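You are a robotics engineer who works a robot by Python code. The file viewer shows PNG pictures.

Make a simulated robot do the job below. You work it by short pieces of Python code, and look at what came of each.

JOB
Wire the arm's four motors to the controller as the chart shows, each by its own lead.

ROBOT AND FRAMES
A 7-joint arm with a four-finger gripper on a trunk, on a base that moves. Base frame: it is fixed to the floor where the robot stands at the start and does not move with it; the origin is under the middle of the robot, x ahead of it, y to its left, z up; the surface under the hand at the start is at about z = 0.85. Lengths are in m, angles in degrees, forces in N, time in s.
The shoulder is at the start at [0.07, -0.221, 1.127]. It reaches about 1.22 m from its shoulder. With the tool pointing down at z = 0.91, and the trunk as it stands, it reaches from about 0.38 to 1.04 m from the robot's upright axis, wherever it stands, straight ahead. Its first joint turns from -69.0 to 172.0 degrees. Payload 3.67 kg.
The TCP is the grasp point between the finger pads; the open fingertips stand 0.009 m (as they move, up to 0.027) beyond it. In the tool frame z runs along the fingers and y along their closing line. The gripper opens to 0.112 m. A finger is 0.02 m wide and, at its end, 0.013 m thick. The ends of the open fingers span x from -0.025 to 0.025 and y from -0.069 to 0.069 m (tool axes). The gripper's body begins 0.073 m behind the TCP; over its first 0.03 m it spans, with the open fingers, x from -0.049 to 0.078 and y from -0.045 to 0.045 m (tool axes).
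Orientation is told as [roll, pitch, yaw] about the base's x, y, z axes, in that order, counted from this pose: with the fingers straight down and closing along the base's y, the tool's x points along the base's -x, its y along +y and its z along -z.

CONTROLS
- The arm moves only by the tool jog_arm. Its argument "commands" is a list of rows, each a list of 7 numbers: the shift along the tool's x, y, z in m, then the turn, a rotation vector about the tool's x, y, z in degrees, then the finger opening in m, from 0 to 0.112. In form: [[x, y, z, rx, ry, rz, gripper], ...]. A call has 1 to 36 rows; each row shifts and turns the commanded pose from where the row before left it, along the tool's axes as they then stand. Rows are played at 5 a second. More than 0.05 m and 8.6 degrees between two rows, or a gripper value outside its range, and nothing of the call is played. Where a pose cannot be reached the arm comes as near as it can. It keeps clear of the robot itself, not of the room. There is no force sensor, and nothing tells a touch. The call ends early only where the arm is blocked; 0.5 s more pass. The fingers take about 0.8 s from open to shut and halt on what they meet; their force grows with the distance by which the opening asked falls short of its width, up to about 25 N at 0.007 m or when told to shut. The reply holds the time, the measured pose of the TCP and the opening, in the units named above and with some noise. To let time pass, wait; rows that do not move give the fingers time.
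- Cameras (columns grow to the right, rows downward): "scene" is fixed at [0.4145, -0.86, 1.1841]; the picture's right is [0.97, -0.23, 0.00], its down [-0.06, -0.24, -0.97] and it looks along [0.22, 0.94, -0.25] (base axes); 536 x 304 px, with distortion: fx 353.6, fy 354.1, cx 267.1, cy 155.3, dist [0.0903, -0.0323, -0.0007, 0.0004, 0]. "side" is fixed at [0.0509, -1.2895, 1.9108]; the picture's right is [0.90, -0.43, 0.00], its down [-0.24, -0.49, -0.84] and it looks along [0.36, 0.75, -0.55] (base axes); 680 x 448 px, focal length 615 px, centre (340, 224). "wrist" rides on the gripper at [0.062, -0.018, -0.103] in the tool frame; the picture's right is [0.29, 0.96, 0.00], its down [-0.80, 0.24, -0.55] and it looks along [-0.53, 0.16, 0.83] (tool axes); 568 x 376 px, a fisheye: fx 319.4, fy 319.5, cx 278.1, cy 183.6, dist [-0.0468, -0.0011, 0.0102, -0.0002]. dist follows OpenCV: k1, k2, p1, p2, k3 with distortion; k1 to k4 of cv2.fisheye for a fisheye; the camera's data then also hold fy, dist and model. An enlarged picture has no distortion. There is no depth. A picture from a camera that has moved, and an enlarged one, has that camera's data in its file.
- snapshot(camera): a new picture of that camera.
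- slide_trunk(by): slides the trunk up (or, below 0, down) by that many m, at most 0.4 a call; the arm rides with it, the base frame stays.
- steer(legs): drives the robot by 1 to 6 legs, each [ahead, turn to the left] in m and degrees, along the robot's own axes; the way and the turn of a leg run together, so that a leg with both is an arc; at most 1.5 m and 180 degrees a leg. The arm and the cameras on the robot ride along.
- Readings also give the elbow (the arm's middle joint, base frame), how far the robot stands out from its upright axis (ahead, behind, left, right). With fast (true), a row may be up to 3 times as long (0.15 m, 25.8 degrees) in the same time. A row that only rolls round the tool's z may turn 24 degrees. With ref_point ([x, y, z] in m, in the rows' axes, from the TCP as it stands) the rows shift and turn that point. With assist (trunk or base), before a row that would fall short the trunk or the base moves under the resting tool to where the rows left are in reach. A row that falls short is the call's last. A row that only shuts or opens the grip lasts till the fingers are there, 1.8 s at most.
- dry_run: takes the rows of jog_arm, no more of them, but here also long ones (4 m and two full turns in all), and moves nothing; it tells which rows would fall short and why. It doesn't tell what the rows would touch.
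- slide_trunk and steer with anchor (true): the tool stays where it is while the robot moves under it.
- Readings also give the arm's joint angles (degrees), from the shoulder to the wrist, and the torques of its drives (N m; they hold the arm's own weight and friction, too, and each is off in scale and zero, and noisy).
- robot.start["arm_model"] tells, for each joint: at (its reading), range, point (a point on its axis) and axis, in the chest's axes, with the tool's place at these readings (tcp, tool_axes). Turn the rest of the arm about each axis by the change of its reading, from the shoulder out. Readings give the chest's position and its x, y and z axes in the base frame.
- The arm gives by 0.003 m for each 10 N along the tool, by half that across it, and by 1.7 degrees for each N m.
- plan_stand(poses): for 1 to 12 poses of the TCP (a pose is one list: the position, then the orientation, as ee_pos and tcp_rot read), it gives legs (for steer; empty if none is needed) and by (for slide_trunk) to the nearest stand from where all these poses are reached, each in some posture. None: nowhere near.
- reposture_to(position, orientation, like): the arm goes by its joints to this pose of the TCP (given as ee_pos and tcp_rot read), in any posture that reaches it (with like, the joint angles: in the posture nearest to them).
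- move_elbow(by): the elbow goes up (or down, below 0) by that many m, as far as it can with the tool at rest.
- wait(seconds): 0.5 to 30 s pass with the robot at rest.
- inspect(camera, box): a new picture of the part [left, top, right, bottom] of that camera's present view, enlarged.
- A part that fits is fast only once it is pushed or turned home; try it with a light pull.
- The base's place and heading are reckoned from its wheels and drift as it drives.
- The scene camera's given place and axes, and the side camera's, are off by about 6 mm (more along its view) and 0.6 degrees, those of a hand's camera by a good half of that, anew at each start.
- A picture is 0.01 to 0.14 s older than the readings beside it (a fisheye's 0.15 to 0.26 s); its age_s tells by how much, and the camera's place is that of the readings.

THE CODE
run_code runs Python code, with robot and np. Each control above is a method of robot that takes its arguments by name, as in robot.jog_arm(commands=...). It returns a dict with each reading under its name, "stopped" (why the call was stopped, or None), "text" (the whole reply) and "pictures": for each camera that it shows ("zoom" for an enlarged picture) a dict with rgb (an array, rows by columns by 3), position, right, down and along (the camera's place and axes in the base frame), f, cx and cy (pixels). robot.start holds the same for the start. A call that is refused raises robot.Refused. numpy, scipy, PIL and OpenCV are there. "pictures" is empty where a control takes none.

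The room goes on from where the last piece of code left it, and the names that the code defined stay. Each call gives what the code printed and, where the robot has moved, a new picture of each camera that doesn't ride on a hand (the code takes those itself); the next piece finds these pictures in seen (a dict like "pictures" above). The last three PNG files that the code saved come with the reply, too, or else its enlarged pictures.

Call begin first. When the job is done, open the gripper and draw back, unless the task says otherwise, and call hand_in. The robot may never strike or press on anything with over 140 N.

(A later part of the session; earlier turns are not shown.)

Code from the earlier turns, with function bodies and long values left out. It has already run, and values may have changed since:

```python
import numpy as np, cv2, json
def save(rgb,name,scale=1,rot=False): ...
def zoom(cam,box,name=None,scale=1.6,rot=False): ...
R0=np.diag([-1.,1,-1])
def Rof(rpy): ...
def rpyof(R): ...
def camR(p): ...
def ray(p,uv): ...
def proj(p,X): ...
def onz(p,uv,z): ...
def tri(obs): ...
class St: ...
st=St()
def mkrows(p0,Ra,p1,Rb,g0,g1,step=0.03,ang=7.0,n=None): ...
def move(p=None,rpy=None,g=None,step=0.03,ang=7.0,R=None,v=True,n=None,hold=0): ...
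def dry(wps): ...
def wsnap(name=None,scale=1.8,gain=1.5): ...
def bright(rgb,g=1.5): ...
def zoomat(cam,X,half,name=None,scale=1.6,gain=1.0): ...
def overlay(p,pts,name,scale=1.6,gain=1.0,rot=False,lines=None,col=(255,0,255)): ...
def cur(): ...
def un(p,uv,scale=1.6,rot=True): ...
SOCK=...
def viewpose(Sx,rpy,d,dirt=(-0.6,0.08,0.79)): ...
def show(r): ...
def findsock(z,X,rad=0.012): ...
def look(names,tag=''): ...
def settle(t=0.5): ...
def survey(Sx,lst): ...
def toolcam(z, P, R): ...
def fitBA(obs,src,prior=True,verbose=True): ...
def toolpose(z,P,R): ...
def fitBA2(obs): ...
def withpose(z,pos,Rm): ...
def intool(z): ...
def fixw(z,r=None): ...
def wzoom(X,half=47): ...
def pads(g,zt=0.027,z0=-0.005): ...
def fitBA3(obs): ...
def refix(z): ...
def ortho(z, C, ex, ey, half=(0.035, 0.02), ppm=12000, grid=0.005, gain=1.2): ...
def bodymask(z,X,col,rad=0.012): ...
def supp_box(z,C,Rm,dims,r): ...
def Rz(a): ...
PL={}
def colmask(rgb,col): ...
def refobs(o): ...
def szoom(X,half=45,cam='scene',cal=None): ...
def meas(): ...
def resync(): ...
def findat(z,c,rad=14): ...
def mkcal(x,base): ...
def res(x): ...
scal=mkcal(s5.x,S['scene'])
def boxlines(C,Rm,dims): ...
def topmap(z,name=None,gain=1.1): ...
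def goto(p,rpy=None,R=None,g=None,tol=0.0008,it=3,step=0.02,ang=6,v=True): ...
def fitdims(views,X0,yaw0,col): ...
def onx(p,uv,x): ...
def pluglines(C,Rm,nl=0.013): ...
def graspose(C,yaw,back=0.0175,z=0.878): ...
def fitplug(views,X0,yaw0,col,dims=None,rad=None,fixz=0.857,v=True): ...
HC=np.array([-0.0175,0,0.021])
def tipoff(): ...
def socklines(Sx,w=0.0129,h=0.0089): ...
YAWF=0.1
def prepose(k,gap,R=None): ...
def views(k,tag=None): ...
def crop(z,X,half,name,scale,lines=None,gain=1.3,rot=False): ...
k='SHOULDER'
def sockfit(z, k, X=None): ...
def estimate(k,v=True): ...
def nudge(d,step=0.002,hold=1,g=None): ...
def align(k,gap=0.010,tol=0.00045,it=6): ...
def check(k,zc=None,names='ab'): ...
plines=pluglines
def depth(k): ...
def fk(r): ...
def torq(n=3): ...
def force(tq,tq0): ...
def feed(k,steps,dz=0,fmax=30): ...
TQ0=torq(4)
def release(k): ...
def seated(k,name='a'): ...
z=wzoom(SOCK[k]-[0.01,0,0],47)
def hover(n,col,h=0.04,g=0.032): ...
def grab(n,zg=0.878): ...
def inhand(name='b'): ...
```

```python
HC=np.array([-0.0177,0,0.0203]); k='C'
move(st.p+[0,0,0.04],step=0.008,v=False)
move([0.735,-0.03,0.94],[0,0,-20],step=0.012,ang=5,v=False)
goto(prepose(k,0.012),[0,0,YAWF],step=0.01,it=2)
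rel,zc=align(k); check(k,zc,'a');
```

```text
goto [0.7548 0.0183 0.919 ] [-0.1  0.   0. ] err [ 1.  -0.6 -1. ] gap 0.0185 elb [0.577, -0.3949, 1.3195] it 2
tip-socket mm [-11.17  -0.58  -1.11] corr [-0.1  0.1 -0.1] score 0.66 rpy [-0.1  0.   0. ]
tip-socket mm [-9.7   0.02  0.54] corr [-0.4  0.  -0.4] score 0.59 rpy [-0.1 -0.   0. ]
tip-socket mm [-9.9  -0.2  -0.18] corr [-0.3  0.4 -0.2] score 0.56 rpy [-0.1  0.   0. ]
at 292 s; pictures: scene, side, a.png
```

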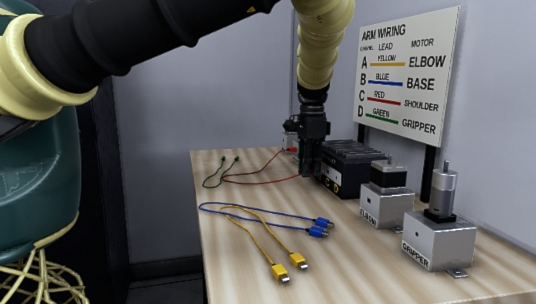

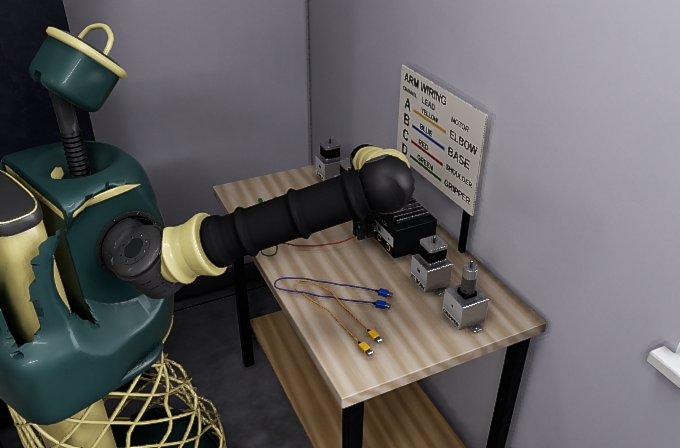

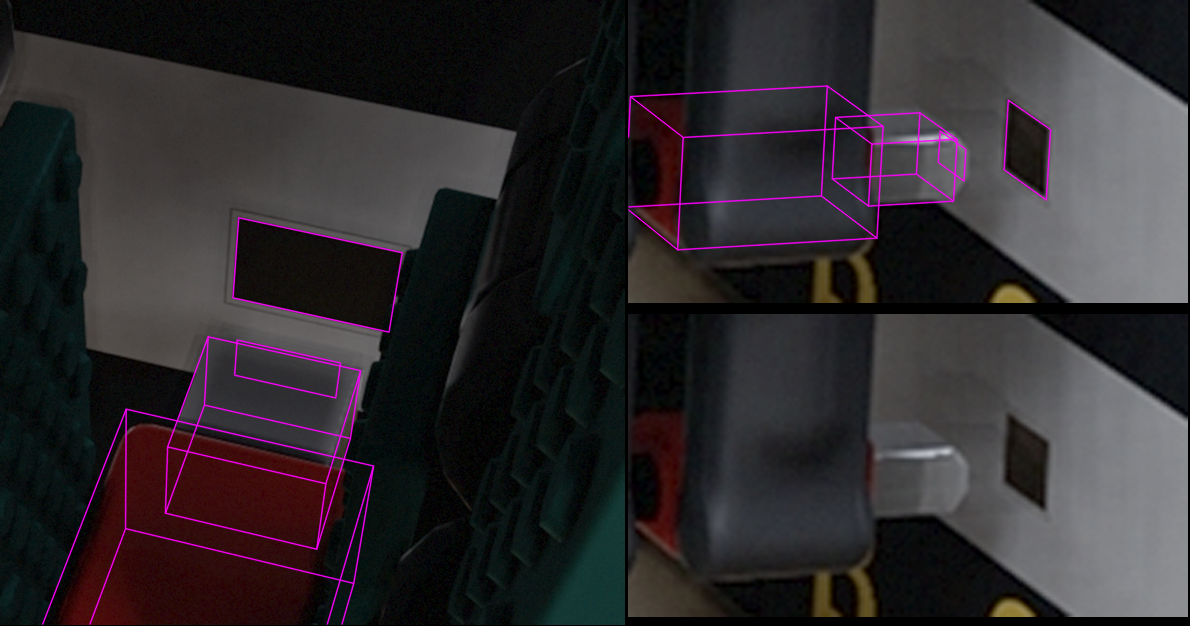

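```python
def insert(k,rel,full=0.013,fhome=18):
    global TQ0
    nudge([-rel[0]-0.003,0,0]); TQ0=torq(4)
    for i in range(16):
        r=nudge([0.002 if i<8 else 0.0015,0,0],step=0.001); tq=torq(2); rel=depth(k); F=force(tq,TQ0)
        print('cmd x %.4f'%st.p[0],'tip',np.round(rel*1000,1),'F',np.round(F,1),st.last['tcp_rot'])
        if r['stopped']: return False
        if F[0]>11 and rel[0]<full*0.35: print('JAM'); nudge([-0.006,0,0]); return False
        if F[0]>fhome: return rel[0]>full-0.0015
    return False
ok=insert(k,rel); print(ok); check(k,None,'a');
```

```text
cmd x 0.7644 tip [-1.6 -1.6  0.5] F [-0.1 -0.1  0.2] [-0.1, 0.0, 0.0]
cmd x 0.7664 tip [0.6 0.2 0.7] F [ 0.2 -0.3  0.4] [-0.1, 0.0, 0.0]
cmd x 0.7684 tip [ 2.8 -0.2 -0.3] F [ 1.7 -0.3  1. ] [-0.1, 0.1, 0.1]
cmd x 0.7704 tip [ 3.8 -0.1 -0.2] F [2.7 0.3 2. ] [-0.1, 0.3, 0.0]
cmd x 0.7724 tip [5.5 1.2 0. ] F [2.8 0.1 1.7] [-0.1, 0.3, 0.0]
cmd x 0.7744 tip [ 7.3 -0.3  0.1] F [ 4.6  0.9 -0.4] [-0.1, 0.2, 0.0]
cmd x 0.7764 tip [ 8.4 -0.3 -0.3] F [ 7.9 -0.1  1. ] [0.0, 0.5, 0.1]
cmd x 0.7784 tip [ 8.8 -0.5 -0.3] F [10.5  0.2 -0. ] [0.0, 0.5, 0.1]
cmd x 0.7799 tip [10.9 -0.5 -0.6] F [8.5 0.6 0.6] [0.0, 0.4, 0.2]
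cmd x 0.7814 tip [13.   0.4  0.5] F [9.  0.6 0.8] [0.0, 0.4, 0.2]
cmd x 0.7829 tip [13.5  0.4  0.4] F [9.8 0.6 0.3] [0.0, 0.5, 0.2]
cmd x 0.7844 tip [13.4 -0.1  0.3] F [13.5  0.4  1.1] [0.0, 0.6, 0.2]
cmd x 0.7859 tip [12.9 -0.1 -0.1] F [16.3  0.1  0.4] [-0.1, 0.7, 0.1]
cmd x 0.7874 tip [13.3  0.1  0. ] F [22.9  1.7  2.7] [-0.2, 1.0, 0.0]
True
at 326 s; pictures: scene, side, a.png
```

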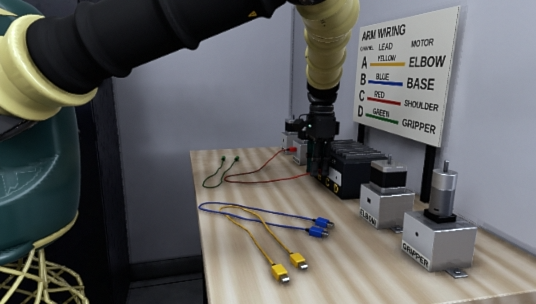

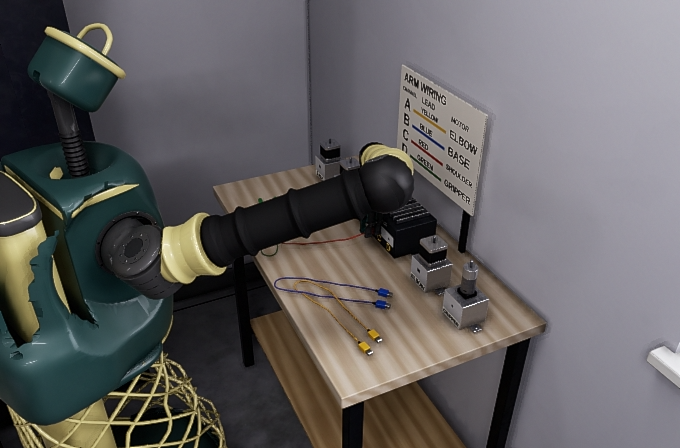

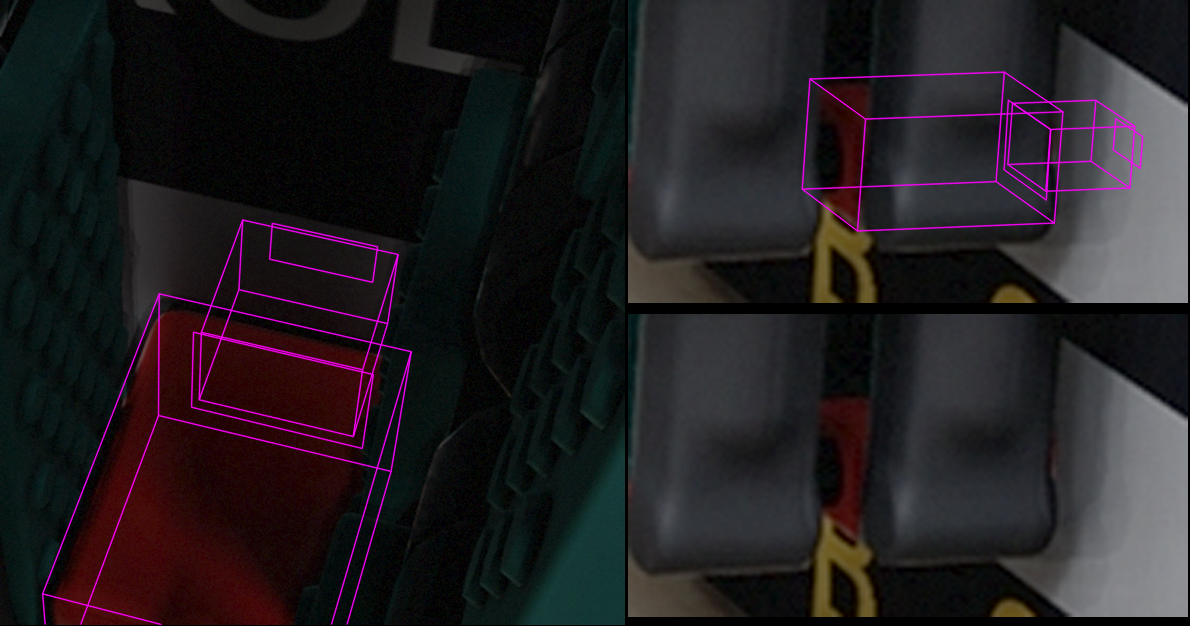

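```python
def toforce(k,Ft,it=4):
    for i in range(it):
        F=force(torq(2),TQ0)
        if abs(F[0]-Ft)<1.5: break
        nudge([np.clip((Ft-F[0])/2.8,-6,3)/1000,0,0],step=0.001)
    rel=depth(k); print('  aim',Ft,'F',np.round(F,1),'tip',np.round(rel*1000,1),'cmd x %.4f'%st.p[0]); return rel
def finish(k):
    toforce(k,-3.5); toforce(k,13); toforce(k,2); release(k); seated(k,'a')
    z=wzoom(SOCK[k]-[0.01,0,0],47); save(bright(z['rgb'],1.5),'b.png',1.1,True)
finish(k)
move([0.64,0.05,1.10],[0,0,0],g=0.112,step=0.025,hold=2); settle()
z=szoom(np.array([0.62,0.05,0.86]),100,cal=scal); save(bright(z['rgb'],1.2),'c.png',2.2)
```

```text
aim -3.5 F [-3.5 -0.7  2.2] tip [13.4  0.2  0.3] cmd x 0.7781
  aim 13 F [12.6  0.2  1.6] tip [13.1  1.  -0.2] cmd x 0.7841
  aim 2 F [ 1.9 -1.5  2.8] tip [13.1 -0.3 -0.2] cmd x 0.7803
t 349.5 pos [0.6391, 0.0491, 1.1017] rot [0.0, 0.2, 0.1] gap 0.112 q [137.3, 44.1, 55.4, 117.2, 119.9, 77.9, -100.5] elb [0.5236, -0.4094, 1.4053] stop None
   err mm [-0.9 -0.9  1.7] deg [-0.0002  0.2     0.1   ]
at 350 s; pictures: scene, side, a.png, b.png, c.png
```

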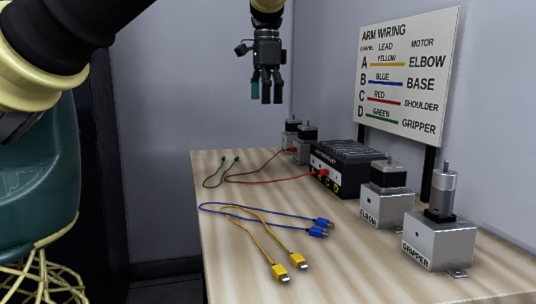

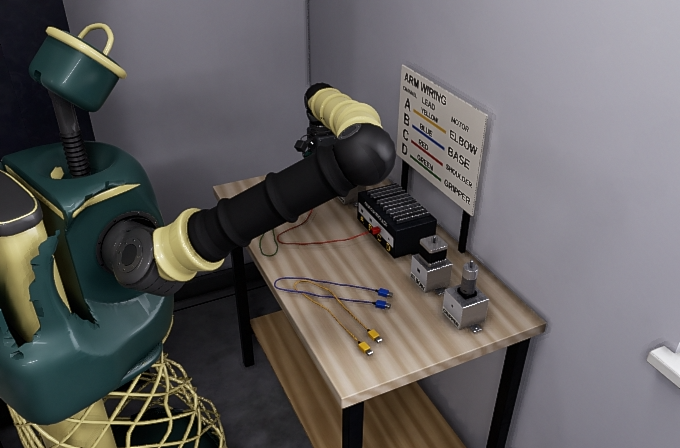

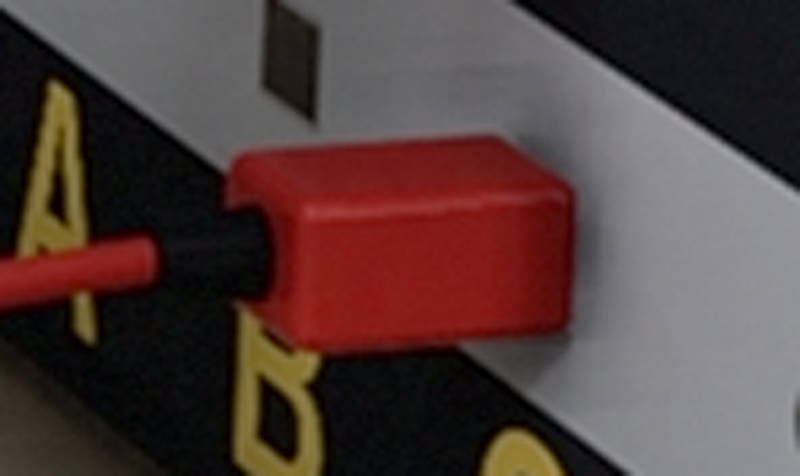

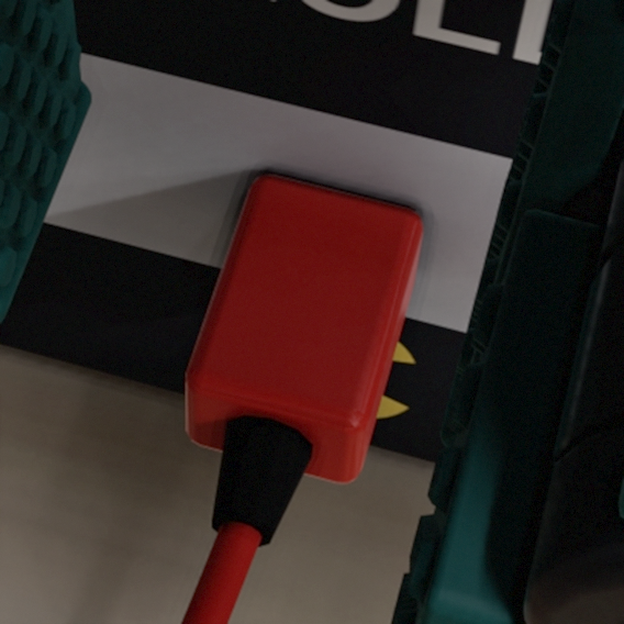

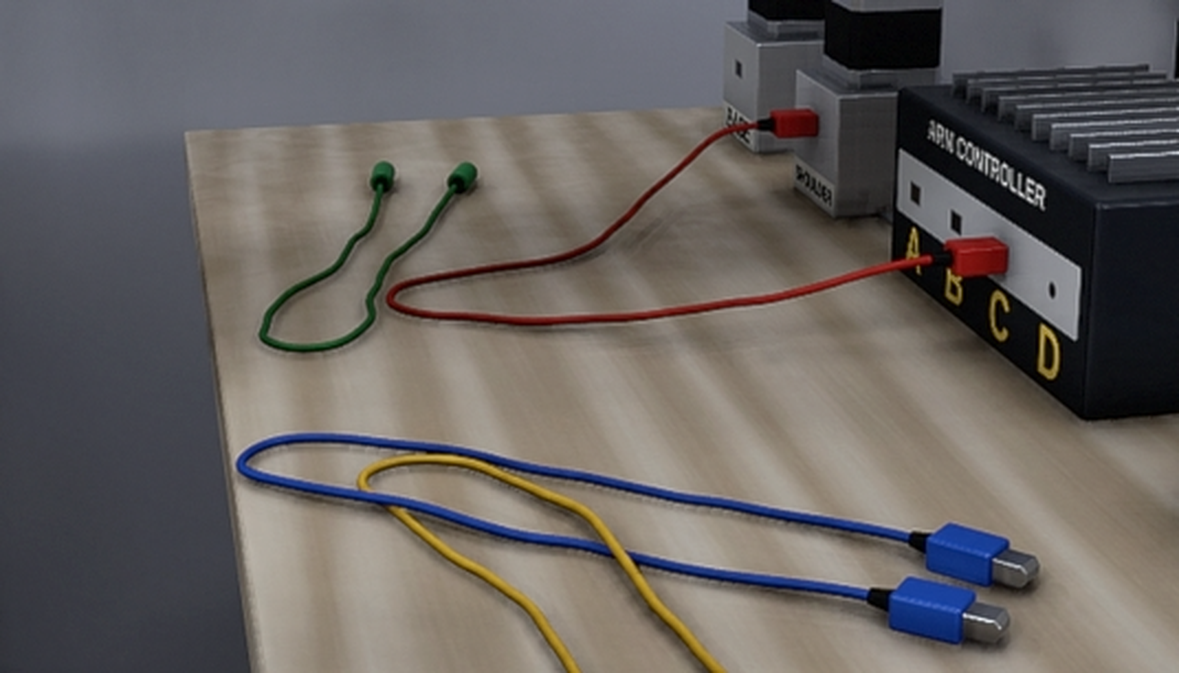

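```python
def wfull():
    settle(); return fixw(robot.snapshot(camera='wrist')['pictures']['wrist'])
WM=np.zeros((376,568),np.uint8)
cv2.fillPoly(WM,[np.array([[567-x/1.8,375-y/1.8] for x,y in [(360,110),(700,135),(740,200),(830,240),(775,350),(760,570),(830,580),(1000,520),(1015,670),(5,670),(5,290),(100,300),(230,425),(300,350),(360,250)]],np.int32)],255)
def mosaic(ws,name):
    acc=None
    for w in ws:
        im=ortho(w,[0.66,0.04,0.854],[0,-1,0],[1,0,0],half=(0.54,0.24),ppm=1200,grid=0,gain=1.3).astype(float)
        q=dict(w); d=cv2.distanceTransform(WM,cv2.DIST_L2,3); q['rgb']=np.dstack([np.clip(d*2,0,255).astype(np.uint8)]*3)
        m=ortho(q,[0.66,0.04,0.854],[0,-1,0],[1,0,0],half=(0.54,0.24),ppm=1200,grid=0,gain=1)[...,0].astype(float)
        if acc is None: acc=im; best=m; acc[m<3]=0
        else: s_=m>np.maximum(best,3); acc[s_]=im[s_]; best=np.maximum(best,m)
    im=acc.astype(np.uint8); H,W=im.shape[:2]; ov=im.copy()
    for y in np.arange(-0.5,0.6,0.1):
        u=int(W/2-(y-0.04)*1200); cv2.line(ov,(u,0),(u,H),(0,255,255),1); cv2.putText(im,'%.1f'%y,(u+2,H-5),0,0.45,(255,255,0))
    for x in np.arange(0.5,0.9,0.1):
        v=int(H/2-(x-0.66)*1200); cv2.line(ov,(0,v),(W,v),(0,255,255),1); cv2.putText(im,'%.1f'%x,(2,v-3),0,0.45,(255,255,0))
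    save(cv2.addWeighted(im,0.8,ov,0.2,0),name)
def tablemap(ys=(0.3,0.05,-0.22),name='a.png'):
    ws=[]
    for y in ys:
        move([0.63,y,1.10],[0,18,-15],g=0.112,step=0.035,v=False,hold=1); ws.append(wfull())
    mosaic(ws,name); return ws
ws=tablemap()
```

```text
at 358 s; pictures: scene, side, a.png
```

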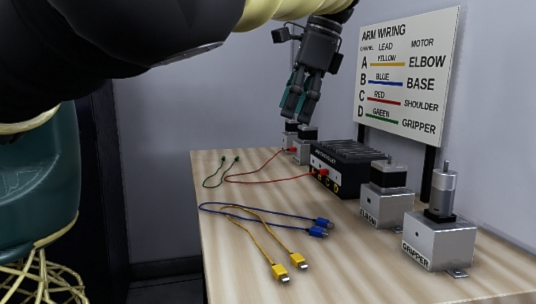

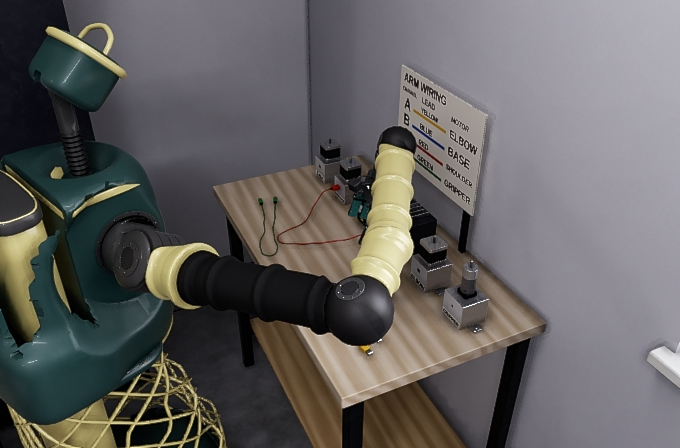

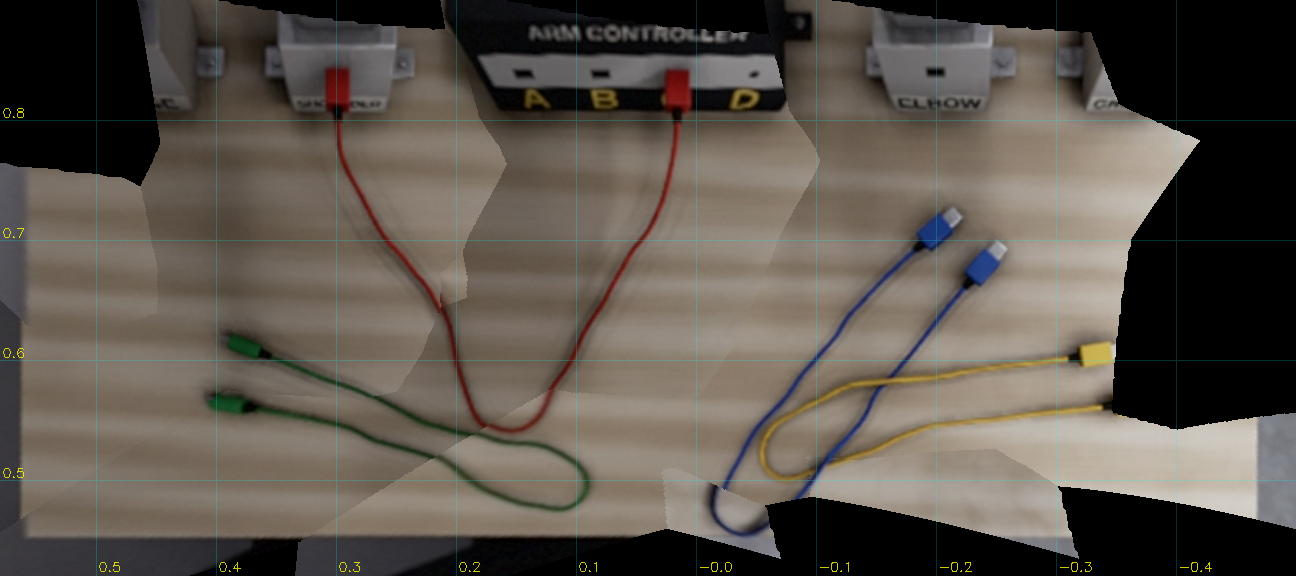

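```python
def hover(n,col,h=0.04,g=0.032,keepyaw=True):
    C,yaw=PL[n]
    goto(graspose(C,yaw)+[0,0,h],[0,0,yaw],g=g,it=1)
    v=wzoom(C,47); C,y_=fitplug([v],C,yaw,col); yaw=yaw if keepyaw and abs(y_-yaw)<4 else y_+1.7
    goto(graspose(C,yaw)+[0,0,0.016],[0,0,yaw],step=0.008,it=2)
    v2=wzoom(C,47); C,y_=fitplug([v,v2],C,yaw,col); PL[n]=(C,yaw)
    overlay(v2,None,'a.png',scale=1.1,gain=1.4,rot=True,lines=pluglines(PL[n][0],Rz(PL[n][1])))
move([0.69,-0.21,0.96],[0,8,-45],step=0.025,hold=2); settle()
v1=wzoom(np.array([0.692,-0.218,0.857]),80)
PL['b2']=fitplug([v1],[0.7075,-0.199,0.857],-50,'b'); PL['b1']=fitplug([v1],[0.677,-0.238,0.857],-41,'b')
overlay(v1,None,'c.png',scale=1.1,gain=1.3,rot=True,lines=sum([pluglines(PL[n][0],Rz(PL[n][1])) for n in('b1','b2')],[]))
HC=np.array([-0.0175,0,0.021])
hover('b2','b',g=0.030); grab('b2')
```

```text
t 361.0 pos [0.6893, -0.2096, 0.9607] rot [0.2, 8.2, -44.9] gap 0.112 q [137.6, 76.5, 42.6, 118.8, 106.4, 82.8, -78.5] elb [0.4233, -0.6146, 1.2187] stop None
   err mm [-0.7  0.4  0.7] deg [0.2814 0.0017 0.0718]
plug [ 0.7047 -0.2   ] yaw -50.3 rms 0.13 n 1 off [ 0.   0.  -0.1]
plug [ 0.6761 -0.239 ] yaw -41.4 rms 0.16 n 1 off [-0.  -0.  -0.2]
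goto [ 0.6936 -0.1864  0.9189] [ -0.3   0.  -50.4] err [0.1 0.2 0.9] gap 0.0301 elb [0.4504, -0.5872, 1.2424] it 1
plug [ 0.7047 -0.1993] yaw -49.9 rms 0.08 n 1 off [-0.  -0.  -0.1]
goto [ 0.6935 -0.1858  0.8941] [  0.1   0.  -50.4] err [-0.   0.   0.1] gap 0.0301 elb [0.452, -0.5832, 1.2385] it 1
plug [ 0.7049 -0.1997] yaw -49.9 rms 0.12 n 2 off [ 0.1 -0.3 -0.1 -0.1  0.3 -0.1]
goto [ 0.6943 -0.1861  0.8781] [  0.1   0.  -50.4] err [0.6 0.1 0.1] gap 0.0301 elb [0.4603, -0.5853, 1.2362] it 1
t 371.0 pos [0.6954, -0.1855, 0.8775] rot [0.0, 0.2, -50.2] gap 0.0177 q [131.1, 70.8, 38.4, 121.5, 94.6, 73.2, -65.7] elb [0.457, -0.5855, 1.2357] stop None
   err mm [ 1.0629  0.5947 -0.5677] deg [0.0743 0.1712 0.1955]
expected in hand [-0.017  -0.0003  0.0202]
at 372 s; pictures: scene, side, c.png, a.png, b.png
```

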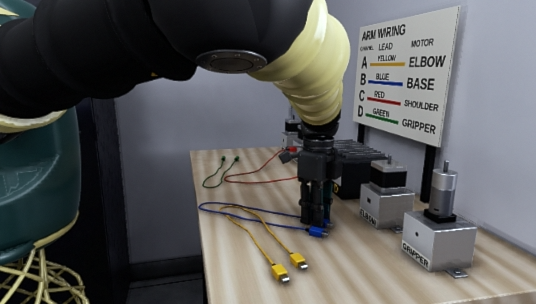

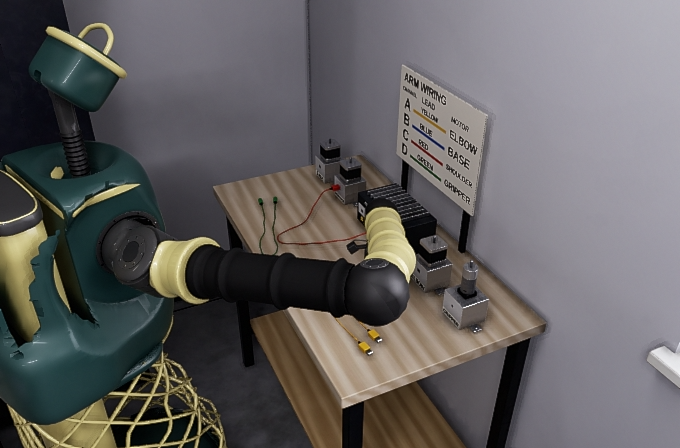

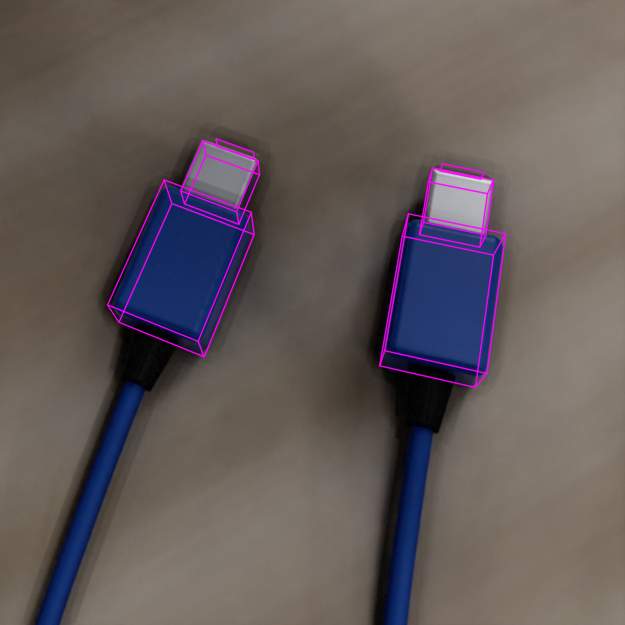

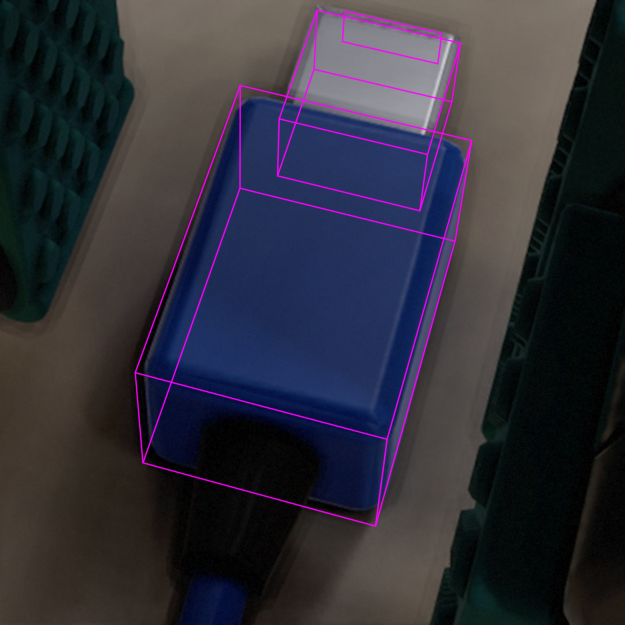

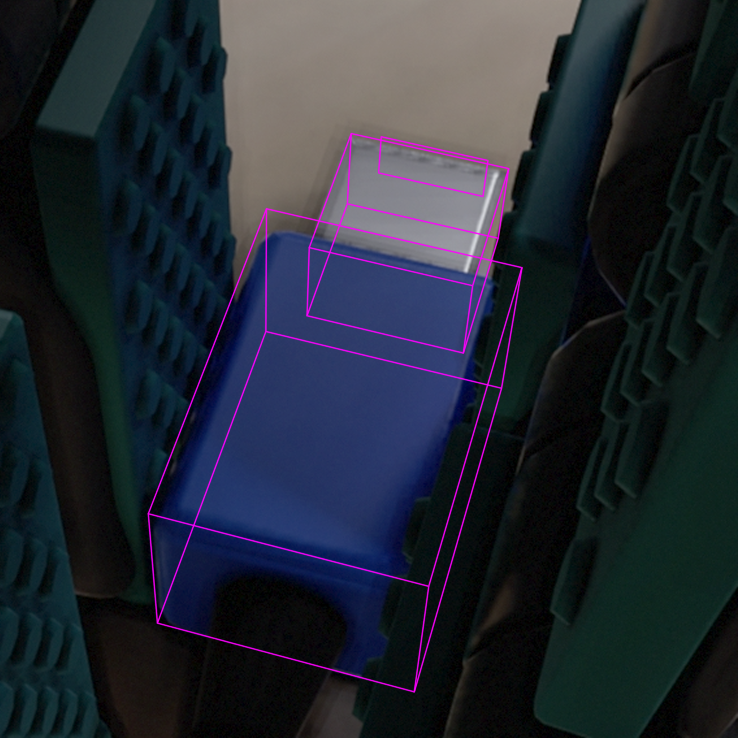

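```python
def overview(X=(0.62,0.0,0.86),half=105,name='c.png'):
    settle(); z=szoom(np.array(X),half,cal=scal); save(bright(z['rgb'],1.2),name,2.1); return z
move(st.p+[0,0,0.04],step=0.01,v=False)
move([0.72,-0.12,0.97],[0,0,-25],step=0.015,ang=5,v=False)
move([0.735,-0.02,0.985],[0,0,0],step=0.015,ang=5,v=False)
overview(name='a.png')
move([0.715,0.09,0.985],[0,0,25],step=0.015,ang=5,v=False)
move([0.678,0.158,0.96],[0,0,42],step=0.015,ang=5,v=False)
move([0.678,0.158,0.905],step=0.01)
overview(name='b.png'); wsnap('c.png');
```

```text
t 383.2 pos [0.6785, 0.1582, 0.9023] rot [-0.1, 0.1, 42.4] gap 0.0177 q [114.6, 33.2, 58.1, 109.7, 104.5, 67.4, -134.6] elb [0.6246, -0.283, 1.3023] stop None
   err mm [ 0.5  0.2 -2.7] deg [-0.1413  0.0069  0.4001]
at 384 s; pictures: scene, side, a.png, b.png, c.png
```

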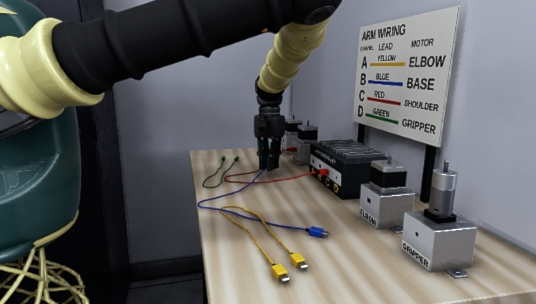

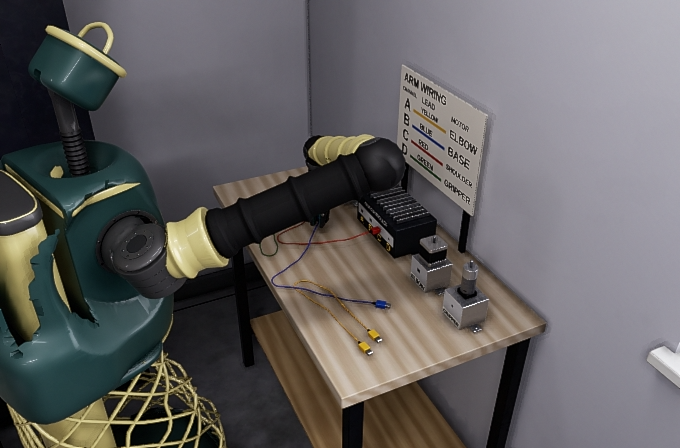

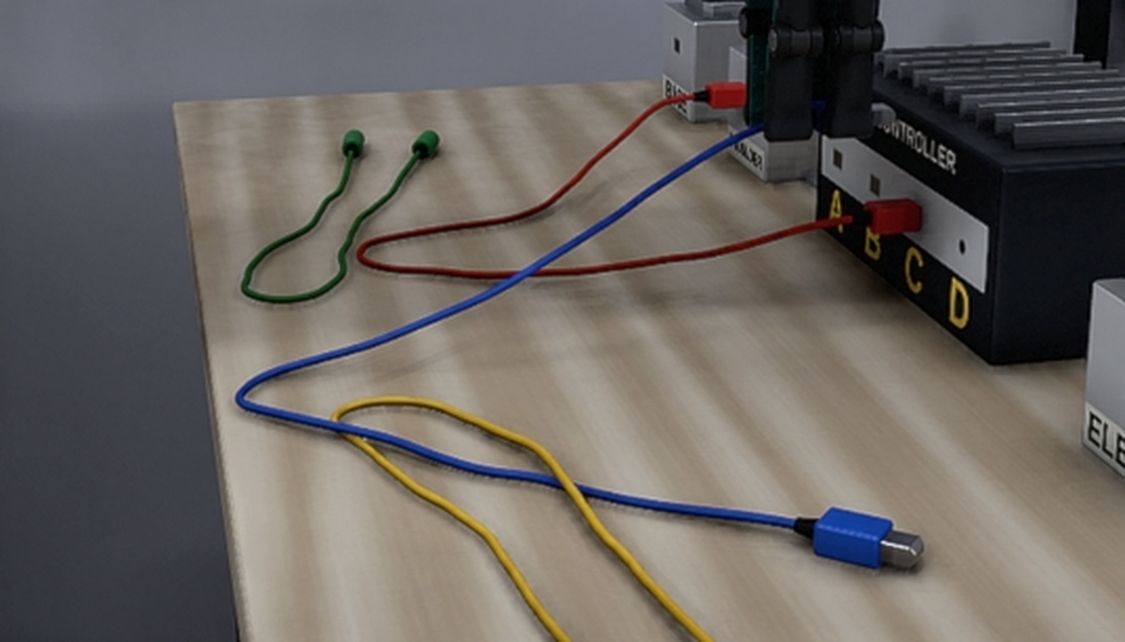

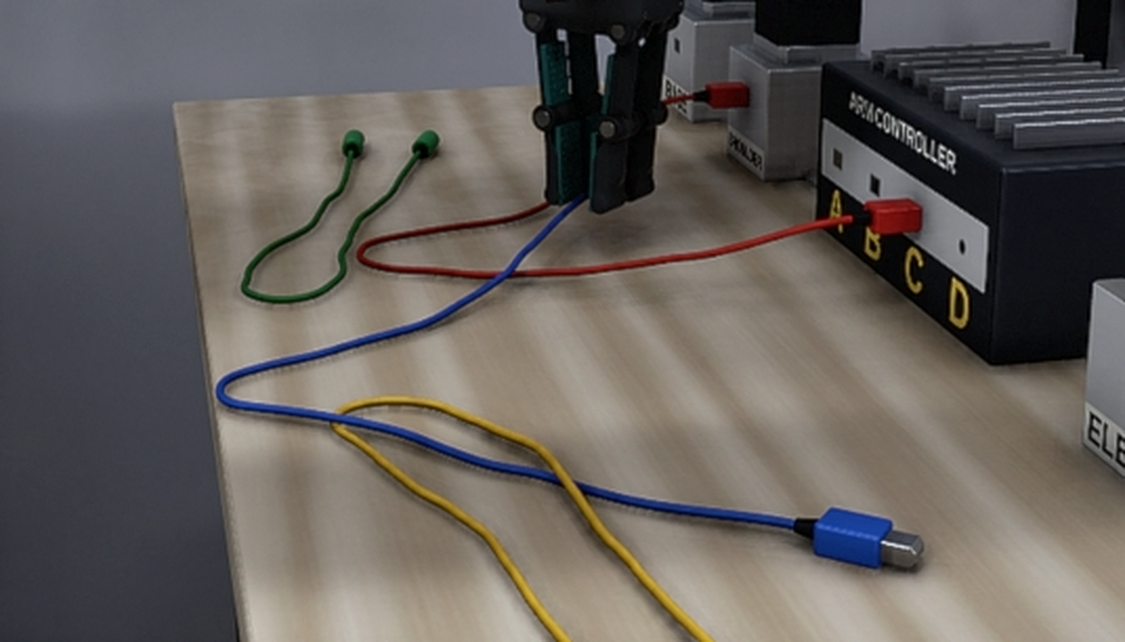

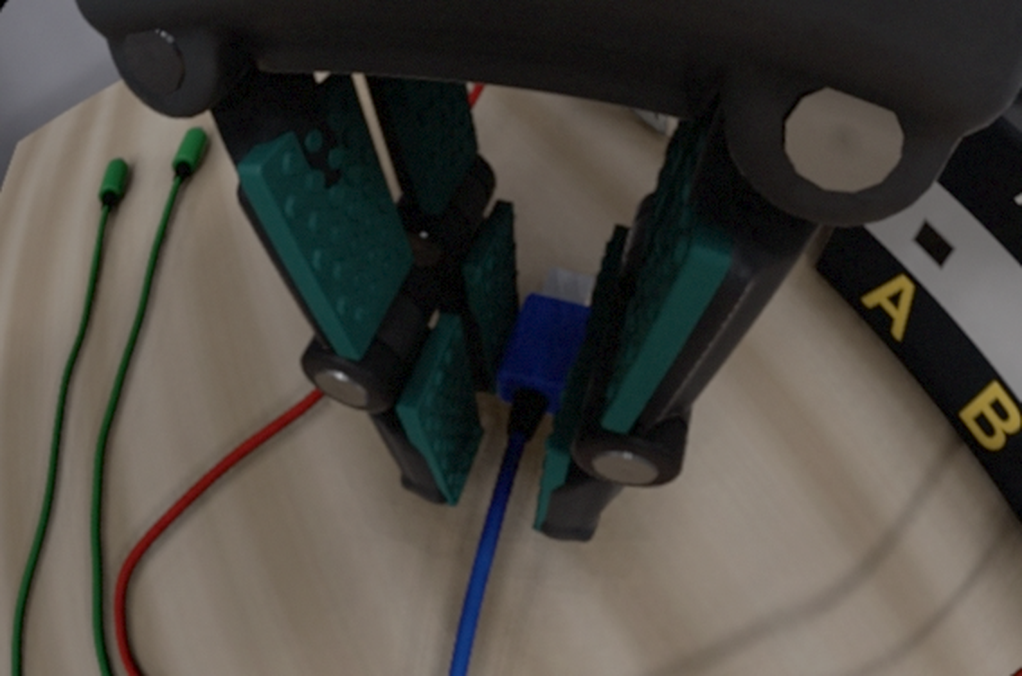

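```python
def setdown(p,yaw,z=0.8785):
    goto([p[0],p[1],z+0.006],[0,0,yaw],step=0.006,it=1); goto([p[0],p[1],z],[0,0,yaw],step=0.002,it=2)
    P,R=meas(); C=P+R@HC; C[2]=0.857
    move(g=0.032,hold=4,v=False); nudge([0,0,0.02],step=0.005); nudge([0,0,0.03],step=0.015); return C,yaw
PL['b2']=setdown([0.688,0.166],42)
move([0.68,0.1,1.0],[0,0,20],step=0.03,v=False)
move([0.63,-0.15,1.0],[0,0,-40],step=0.03,v=False)
move([0.60,-0.31,0.95],[0,0,-81],step=0.025)
PL['y2']=(np.array([0.6038,-0.3321,0.857]),-81.4)
hover('y2','y',g=0.030); grab('y2')
```

```text
goto [0.6851 0.165  0.8855] [-0.1  0.1 41.8] err [-2.9 -1.   1. ] gap 0.0177 elb [0.6305, -0.2756, 1.2935] it 1
goto [0.6879 0.1662 0.8786] [ 0.2 -0.2 41.8] err [-0.1  0.2  0.1] gap 0.0177 elb [0.6278, -0.2722, 1.2865] it 1
t 397.2 pos [0.6028, -0.3109, 0.9514] rot [-0.1, -0.1, -80.9] gap 0.0322 q [149.1, 99.7, 41.6, 131.3, 90.6, 103.4, -43.5] elb [0.3062, -0.6748, 1.0616] stop None
   err mm [ 2.8 -0.9  1.4] deg [-0.1145  0.083   0.0999]
goto [ 0.6016 -0.3136  0.9188] [ -0.1  -0.  -81.5] err [0.4 1.2 0.8] gap 0.0305 elb [0.2984, -0.6751, 1.0519] it 1
plug [ 0.6038 -0.3323] yaw -80.0 rms 0.45 n 1 off [-0.   0.1  0.3]
goto [ 0.6013 -0.3149  0.8935] [  0.2  -0.1 -81.1] err [ 0.1  0.2 -0.5] gap 0.0305 elb [0.2923, -0.6754, 1.0382] it 2
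plug [ 0.6032 -0.3311] yaw -79.2 rms 0.49 n 2 off [ 0.1  1.3  0.3 -0.1 -0.6  0.6]
goto [ 0.5997 -0.3134  0.8788] [  0.1   0.  -81.1] err [-0.9  0.4  0.8] gap 0.0305 elb [0.2894, -0.6762, 1.0437] it 2
t 409.3 pos [0.6015, -0.3144, 0.8783] rot [0.1, 0.2, -81.1] gap 0.0185 q [144.9, 102.0, 36.9, 131.7, 83.4, 97.3, -44.9] elb [0.2916, -0.6752, 1.0412] stop None
   err mm [ 1.8209 -1.0418 -0.4903] deg [0.1696 0.0435 0.0361]
expected in hand [-0.0174  0.0001  0.0212]
at 410 s; pictures: scene, side, a.png, b.png
```

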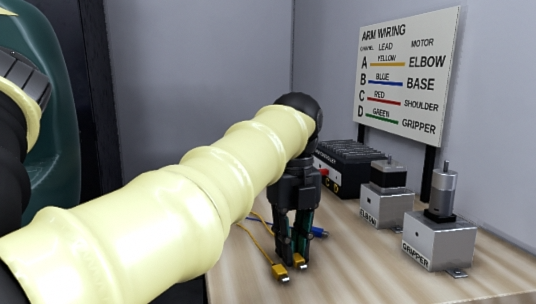

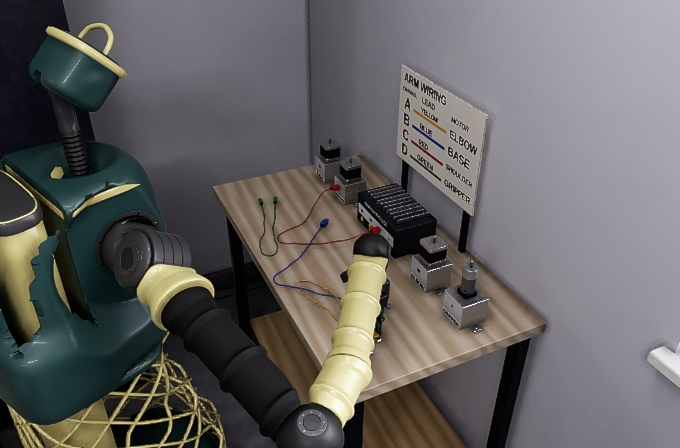

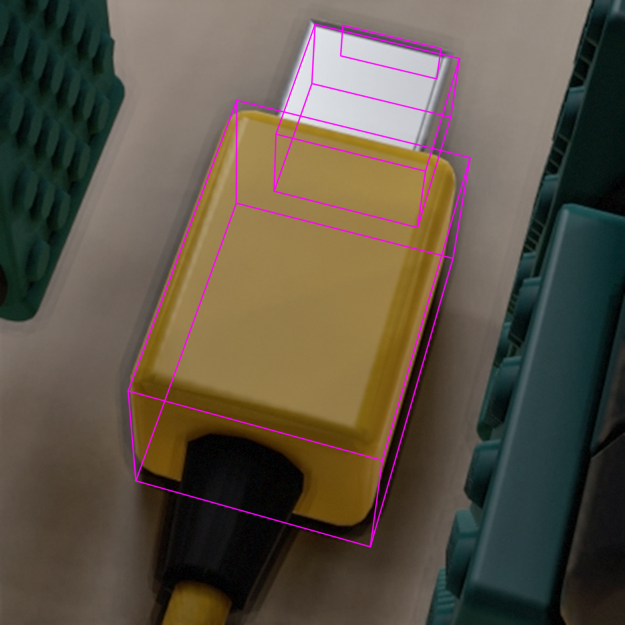

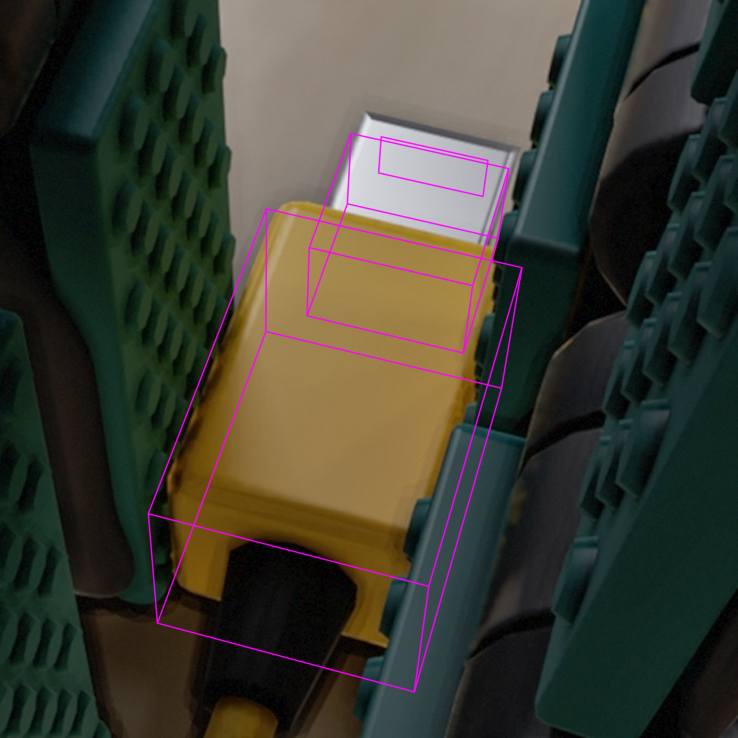

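```python
move(st.p+[0,0.005,0.04],step=0.01,v=False)
move([0.65,-0.27,0.97],[0,0,-62],step=0.015,ang=5,v=False)
move([0.72,-0.19,0.975],[0,0,-38],step=0.015,ang=5,v=False)
move([0.74,-0.115,0.955],[0,0,-18],step=0.015,ang=5,v=False)
move([0.74,-0.115,0.905],step=0.01)
overview((0.62,-0.1,0.86),name='a.png')
PL['y2']=setdown([0.742,-0.115],-18)
move([0.70,-0.12,1.04],[0,0,-20],g=0.06,step=0.025)
overview((0.62,-0.1,0.86),name='b.png');
```

```text
t 417.9 pos [0.743, -0.1151, 0.9028] rot [0.3, 0.5, -18.1] gap 0.0185 q [127.8, 59.1, 41.7, 114.0, 102.2, 69.5, -97.4] elb [0.5176, -0.5095, 1.286] stop None
   err mm [ 3.  -0.1 -2.2] deg [ 0.4402  0.3824 -0.1013]
goto [ 0.7405 -0.1149  0.8836] [ -0.2  -0.1 -18.1] err [-1.5  0.1 -0.9] gap 0.0185 elb [0.5223, -0.5072, 1.2823] it 1
goto [ 0.7428 -0.1149  0.8779] [ -0.1   0.  -17.6] err [ 0.8  0.1 -0.6] gap 0.0185 elb [0.5235, -0.5032, 1.2776] it 2
t 428.2 pos [0.6978, -0.1204, 1.0415] rot [0.0, -0.1, -20.3] gap 0.06 q [140.3, 62.1, 45.4, 118.4, 109.6, 81.9, -93.8] elb [0.4699, -0.5406, 1.3187] stop None
   err mm [-2.2 -0.4  1.5] deg [-0.0344 -0.0939 -0.3   ]
at 429 s; pictures: scene, side, a.png, b.png
```

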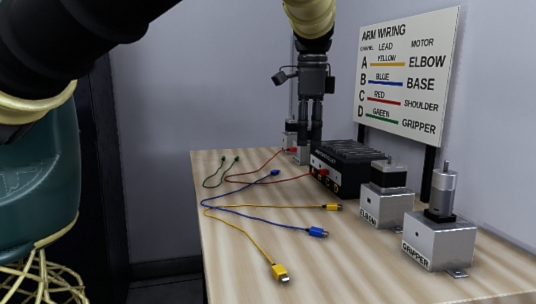

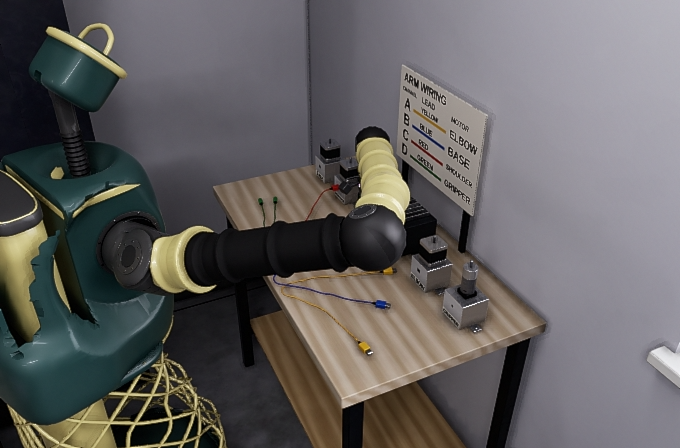

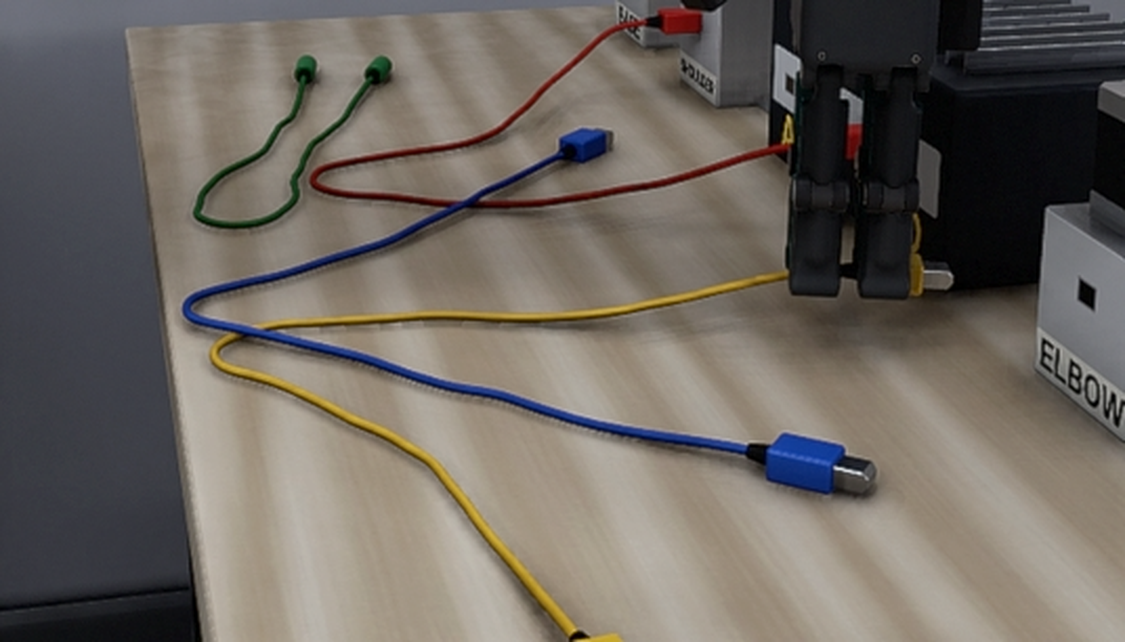

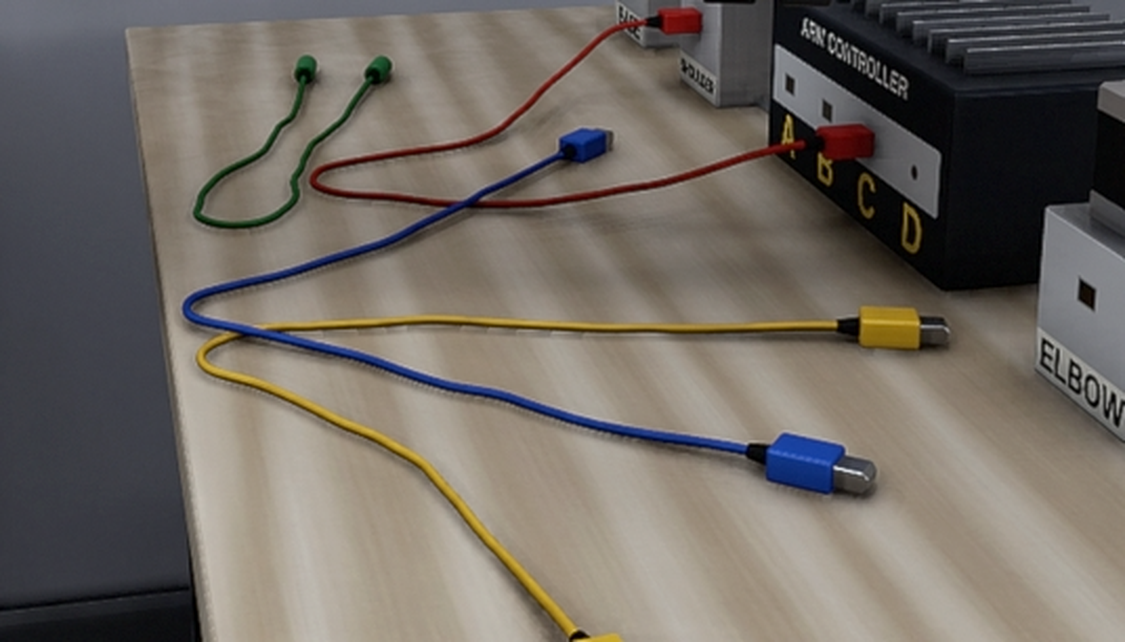

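```python
move([0.668,-0.232,0.96],[0,5,-41],g=0.06,step=0.025,hold=2,v=False); settle()
v1=wzoom(PL['b1'][0],60); PL['b1']=fitplug([v1],*PL['b1'],'b')
HC=np.array([-0.0175,0,0.021])
hover('b1','b'); grab('b1')
```

```text
plug [ 0.6764 -0.2384] yaw -41.7 rms 0.09 n 1 off [ 0.   0.  -0.1]
goto [ 0.663  -0.2258  0.916 ] [  0.2  -0.  -41.9] err [-0.3  1.  -2. ] gap 0.0317 elb [0.4083, -0.6263, 1.2087] it 1
plug [ 0.6754 -0.2387] yaw -41.1 rms 0.09 n 1 off [-0.  -0.  -0.2]
goto [ 0.663  -0.2271  0.8935] [  0.1   0.1 -41.4] err [ 0.7  0.  -0.5] gap 0.0317 elb [0.4069, -0.6255, 1.201] it 2
plug [ 0.6757 -0.2383] yaw -41.1 rms 0.12 n 2 off [-0.5 -0.1 -0.2  0.5  0.  -0.3]
goto [ 0.6634 -0.2267  0.8776] [  0.1   0.2 -41.5] err [ 0.8 -0.1 -0.4] gap 0.0317 elb [0.4123, -0.6255, 1.202] it 2
t 442.5 pos [0.6634, -0.2263, 0.8779] rot [0.4, -0.2, -41.5] gap 0.0183 q [138.3, 78.6, 33.3, 125.7, 91.4, 77.5, -76.1] elb [0.4116, -0.6252, 1.203] stop None
   err mm [-0.0238  0.4282  0.2711] deg [-0.0485 -0.4774  0.0144]
expected in hand [-0.0179 -0.0012  0.0208]
at 443 s; pictures: scene, side, a.png, b.png
```

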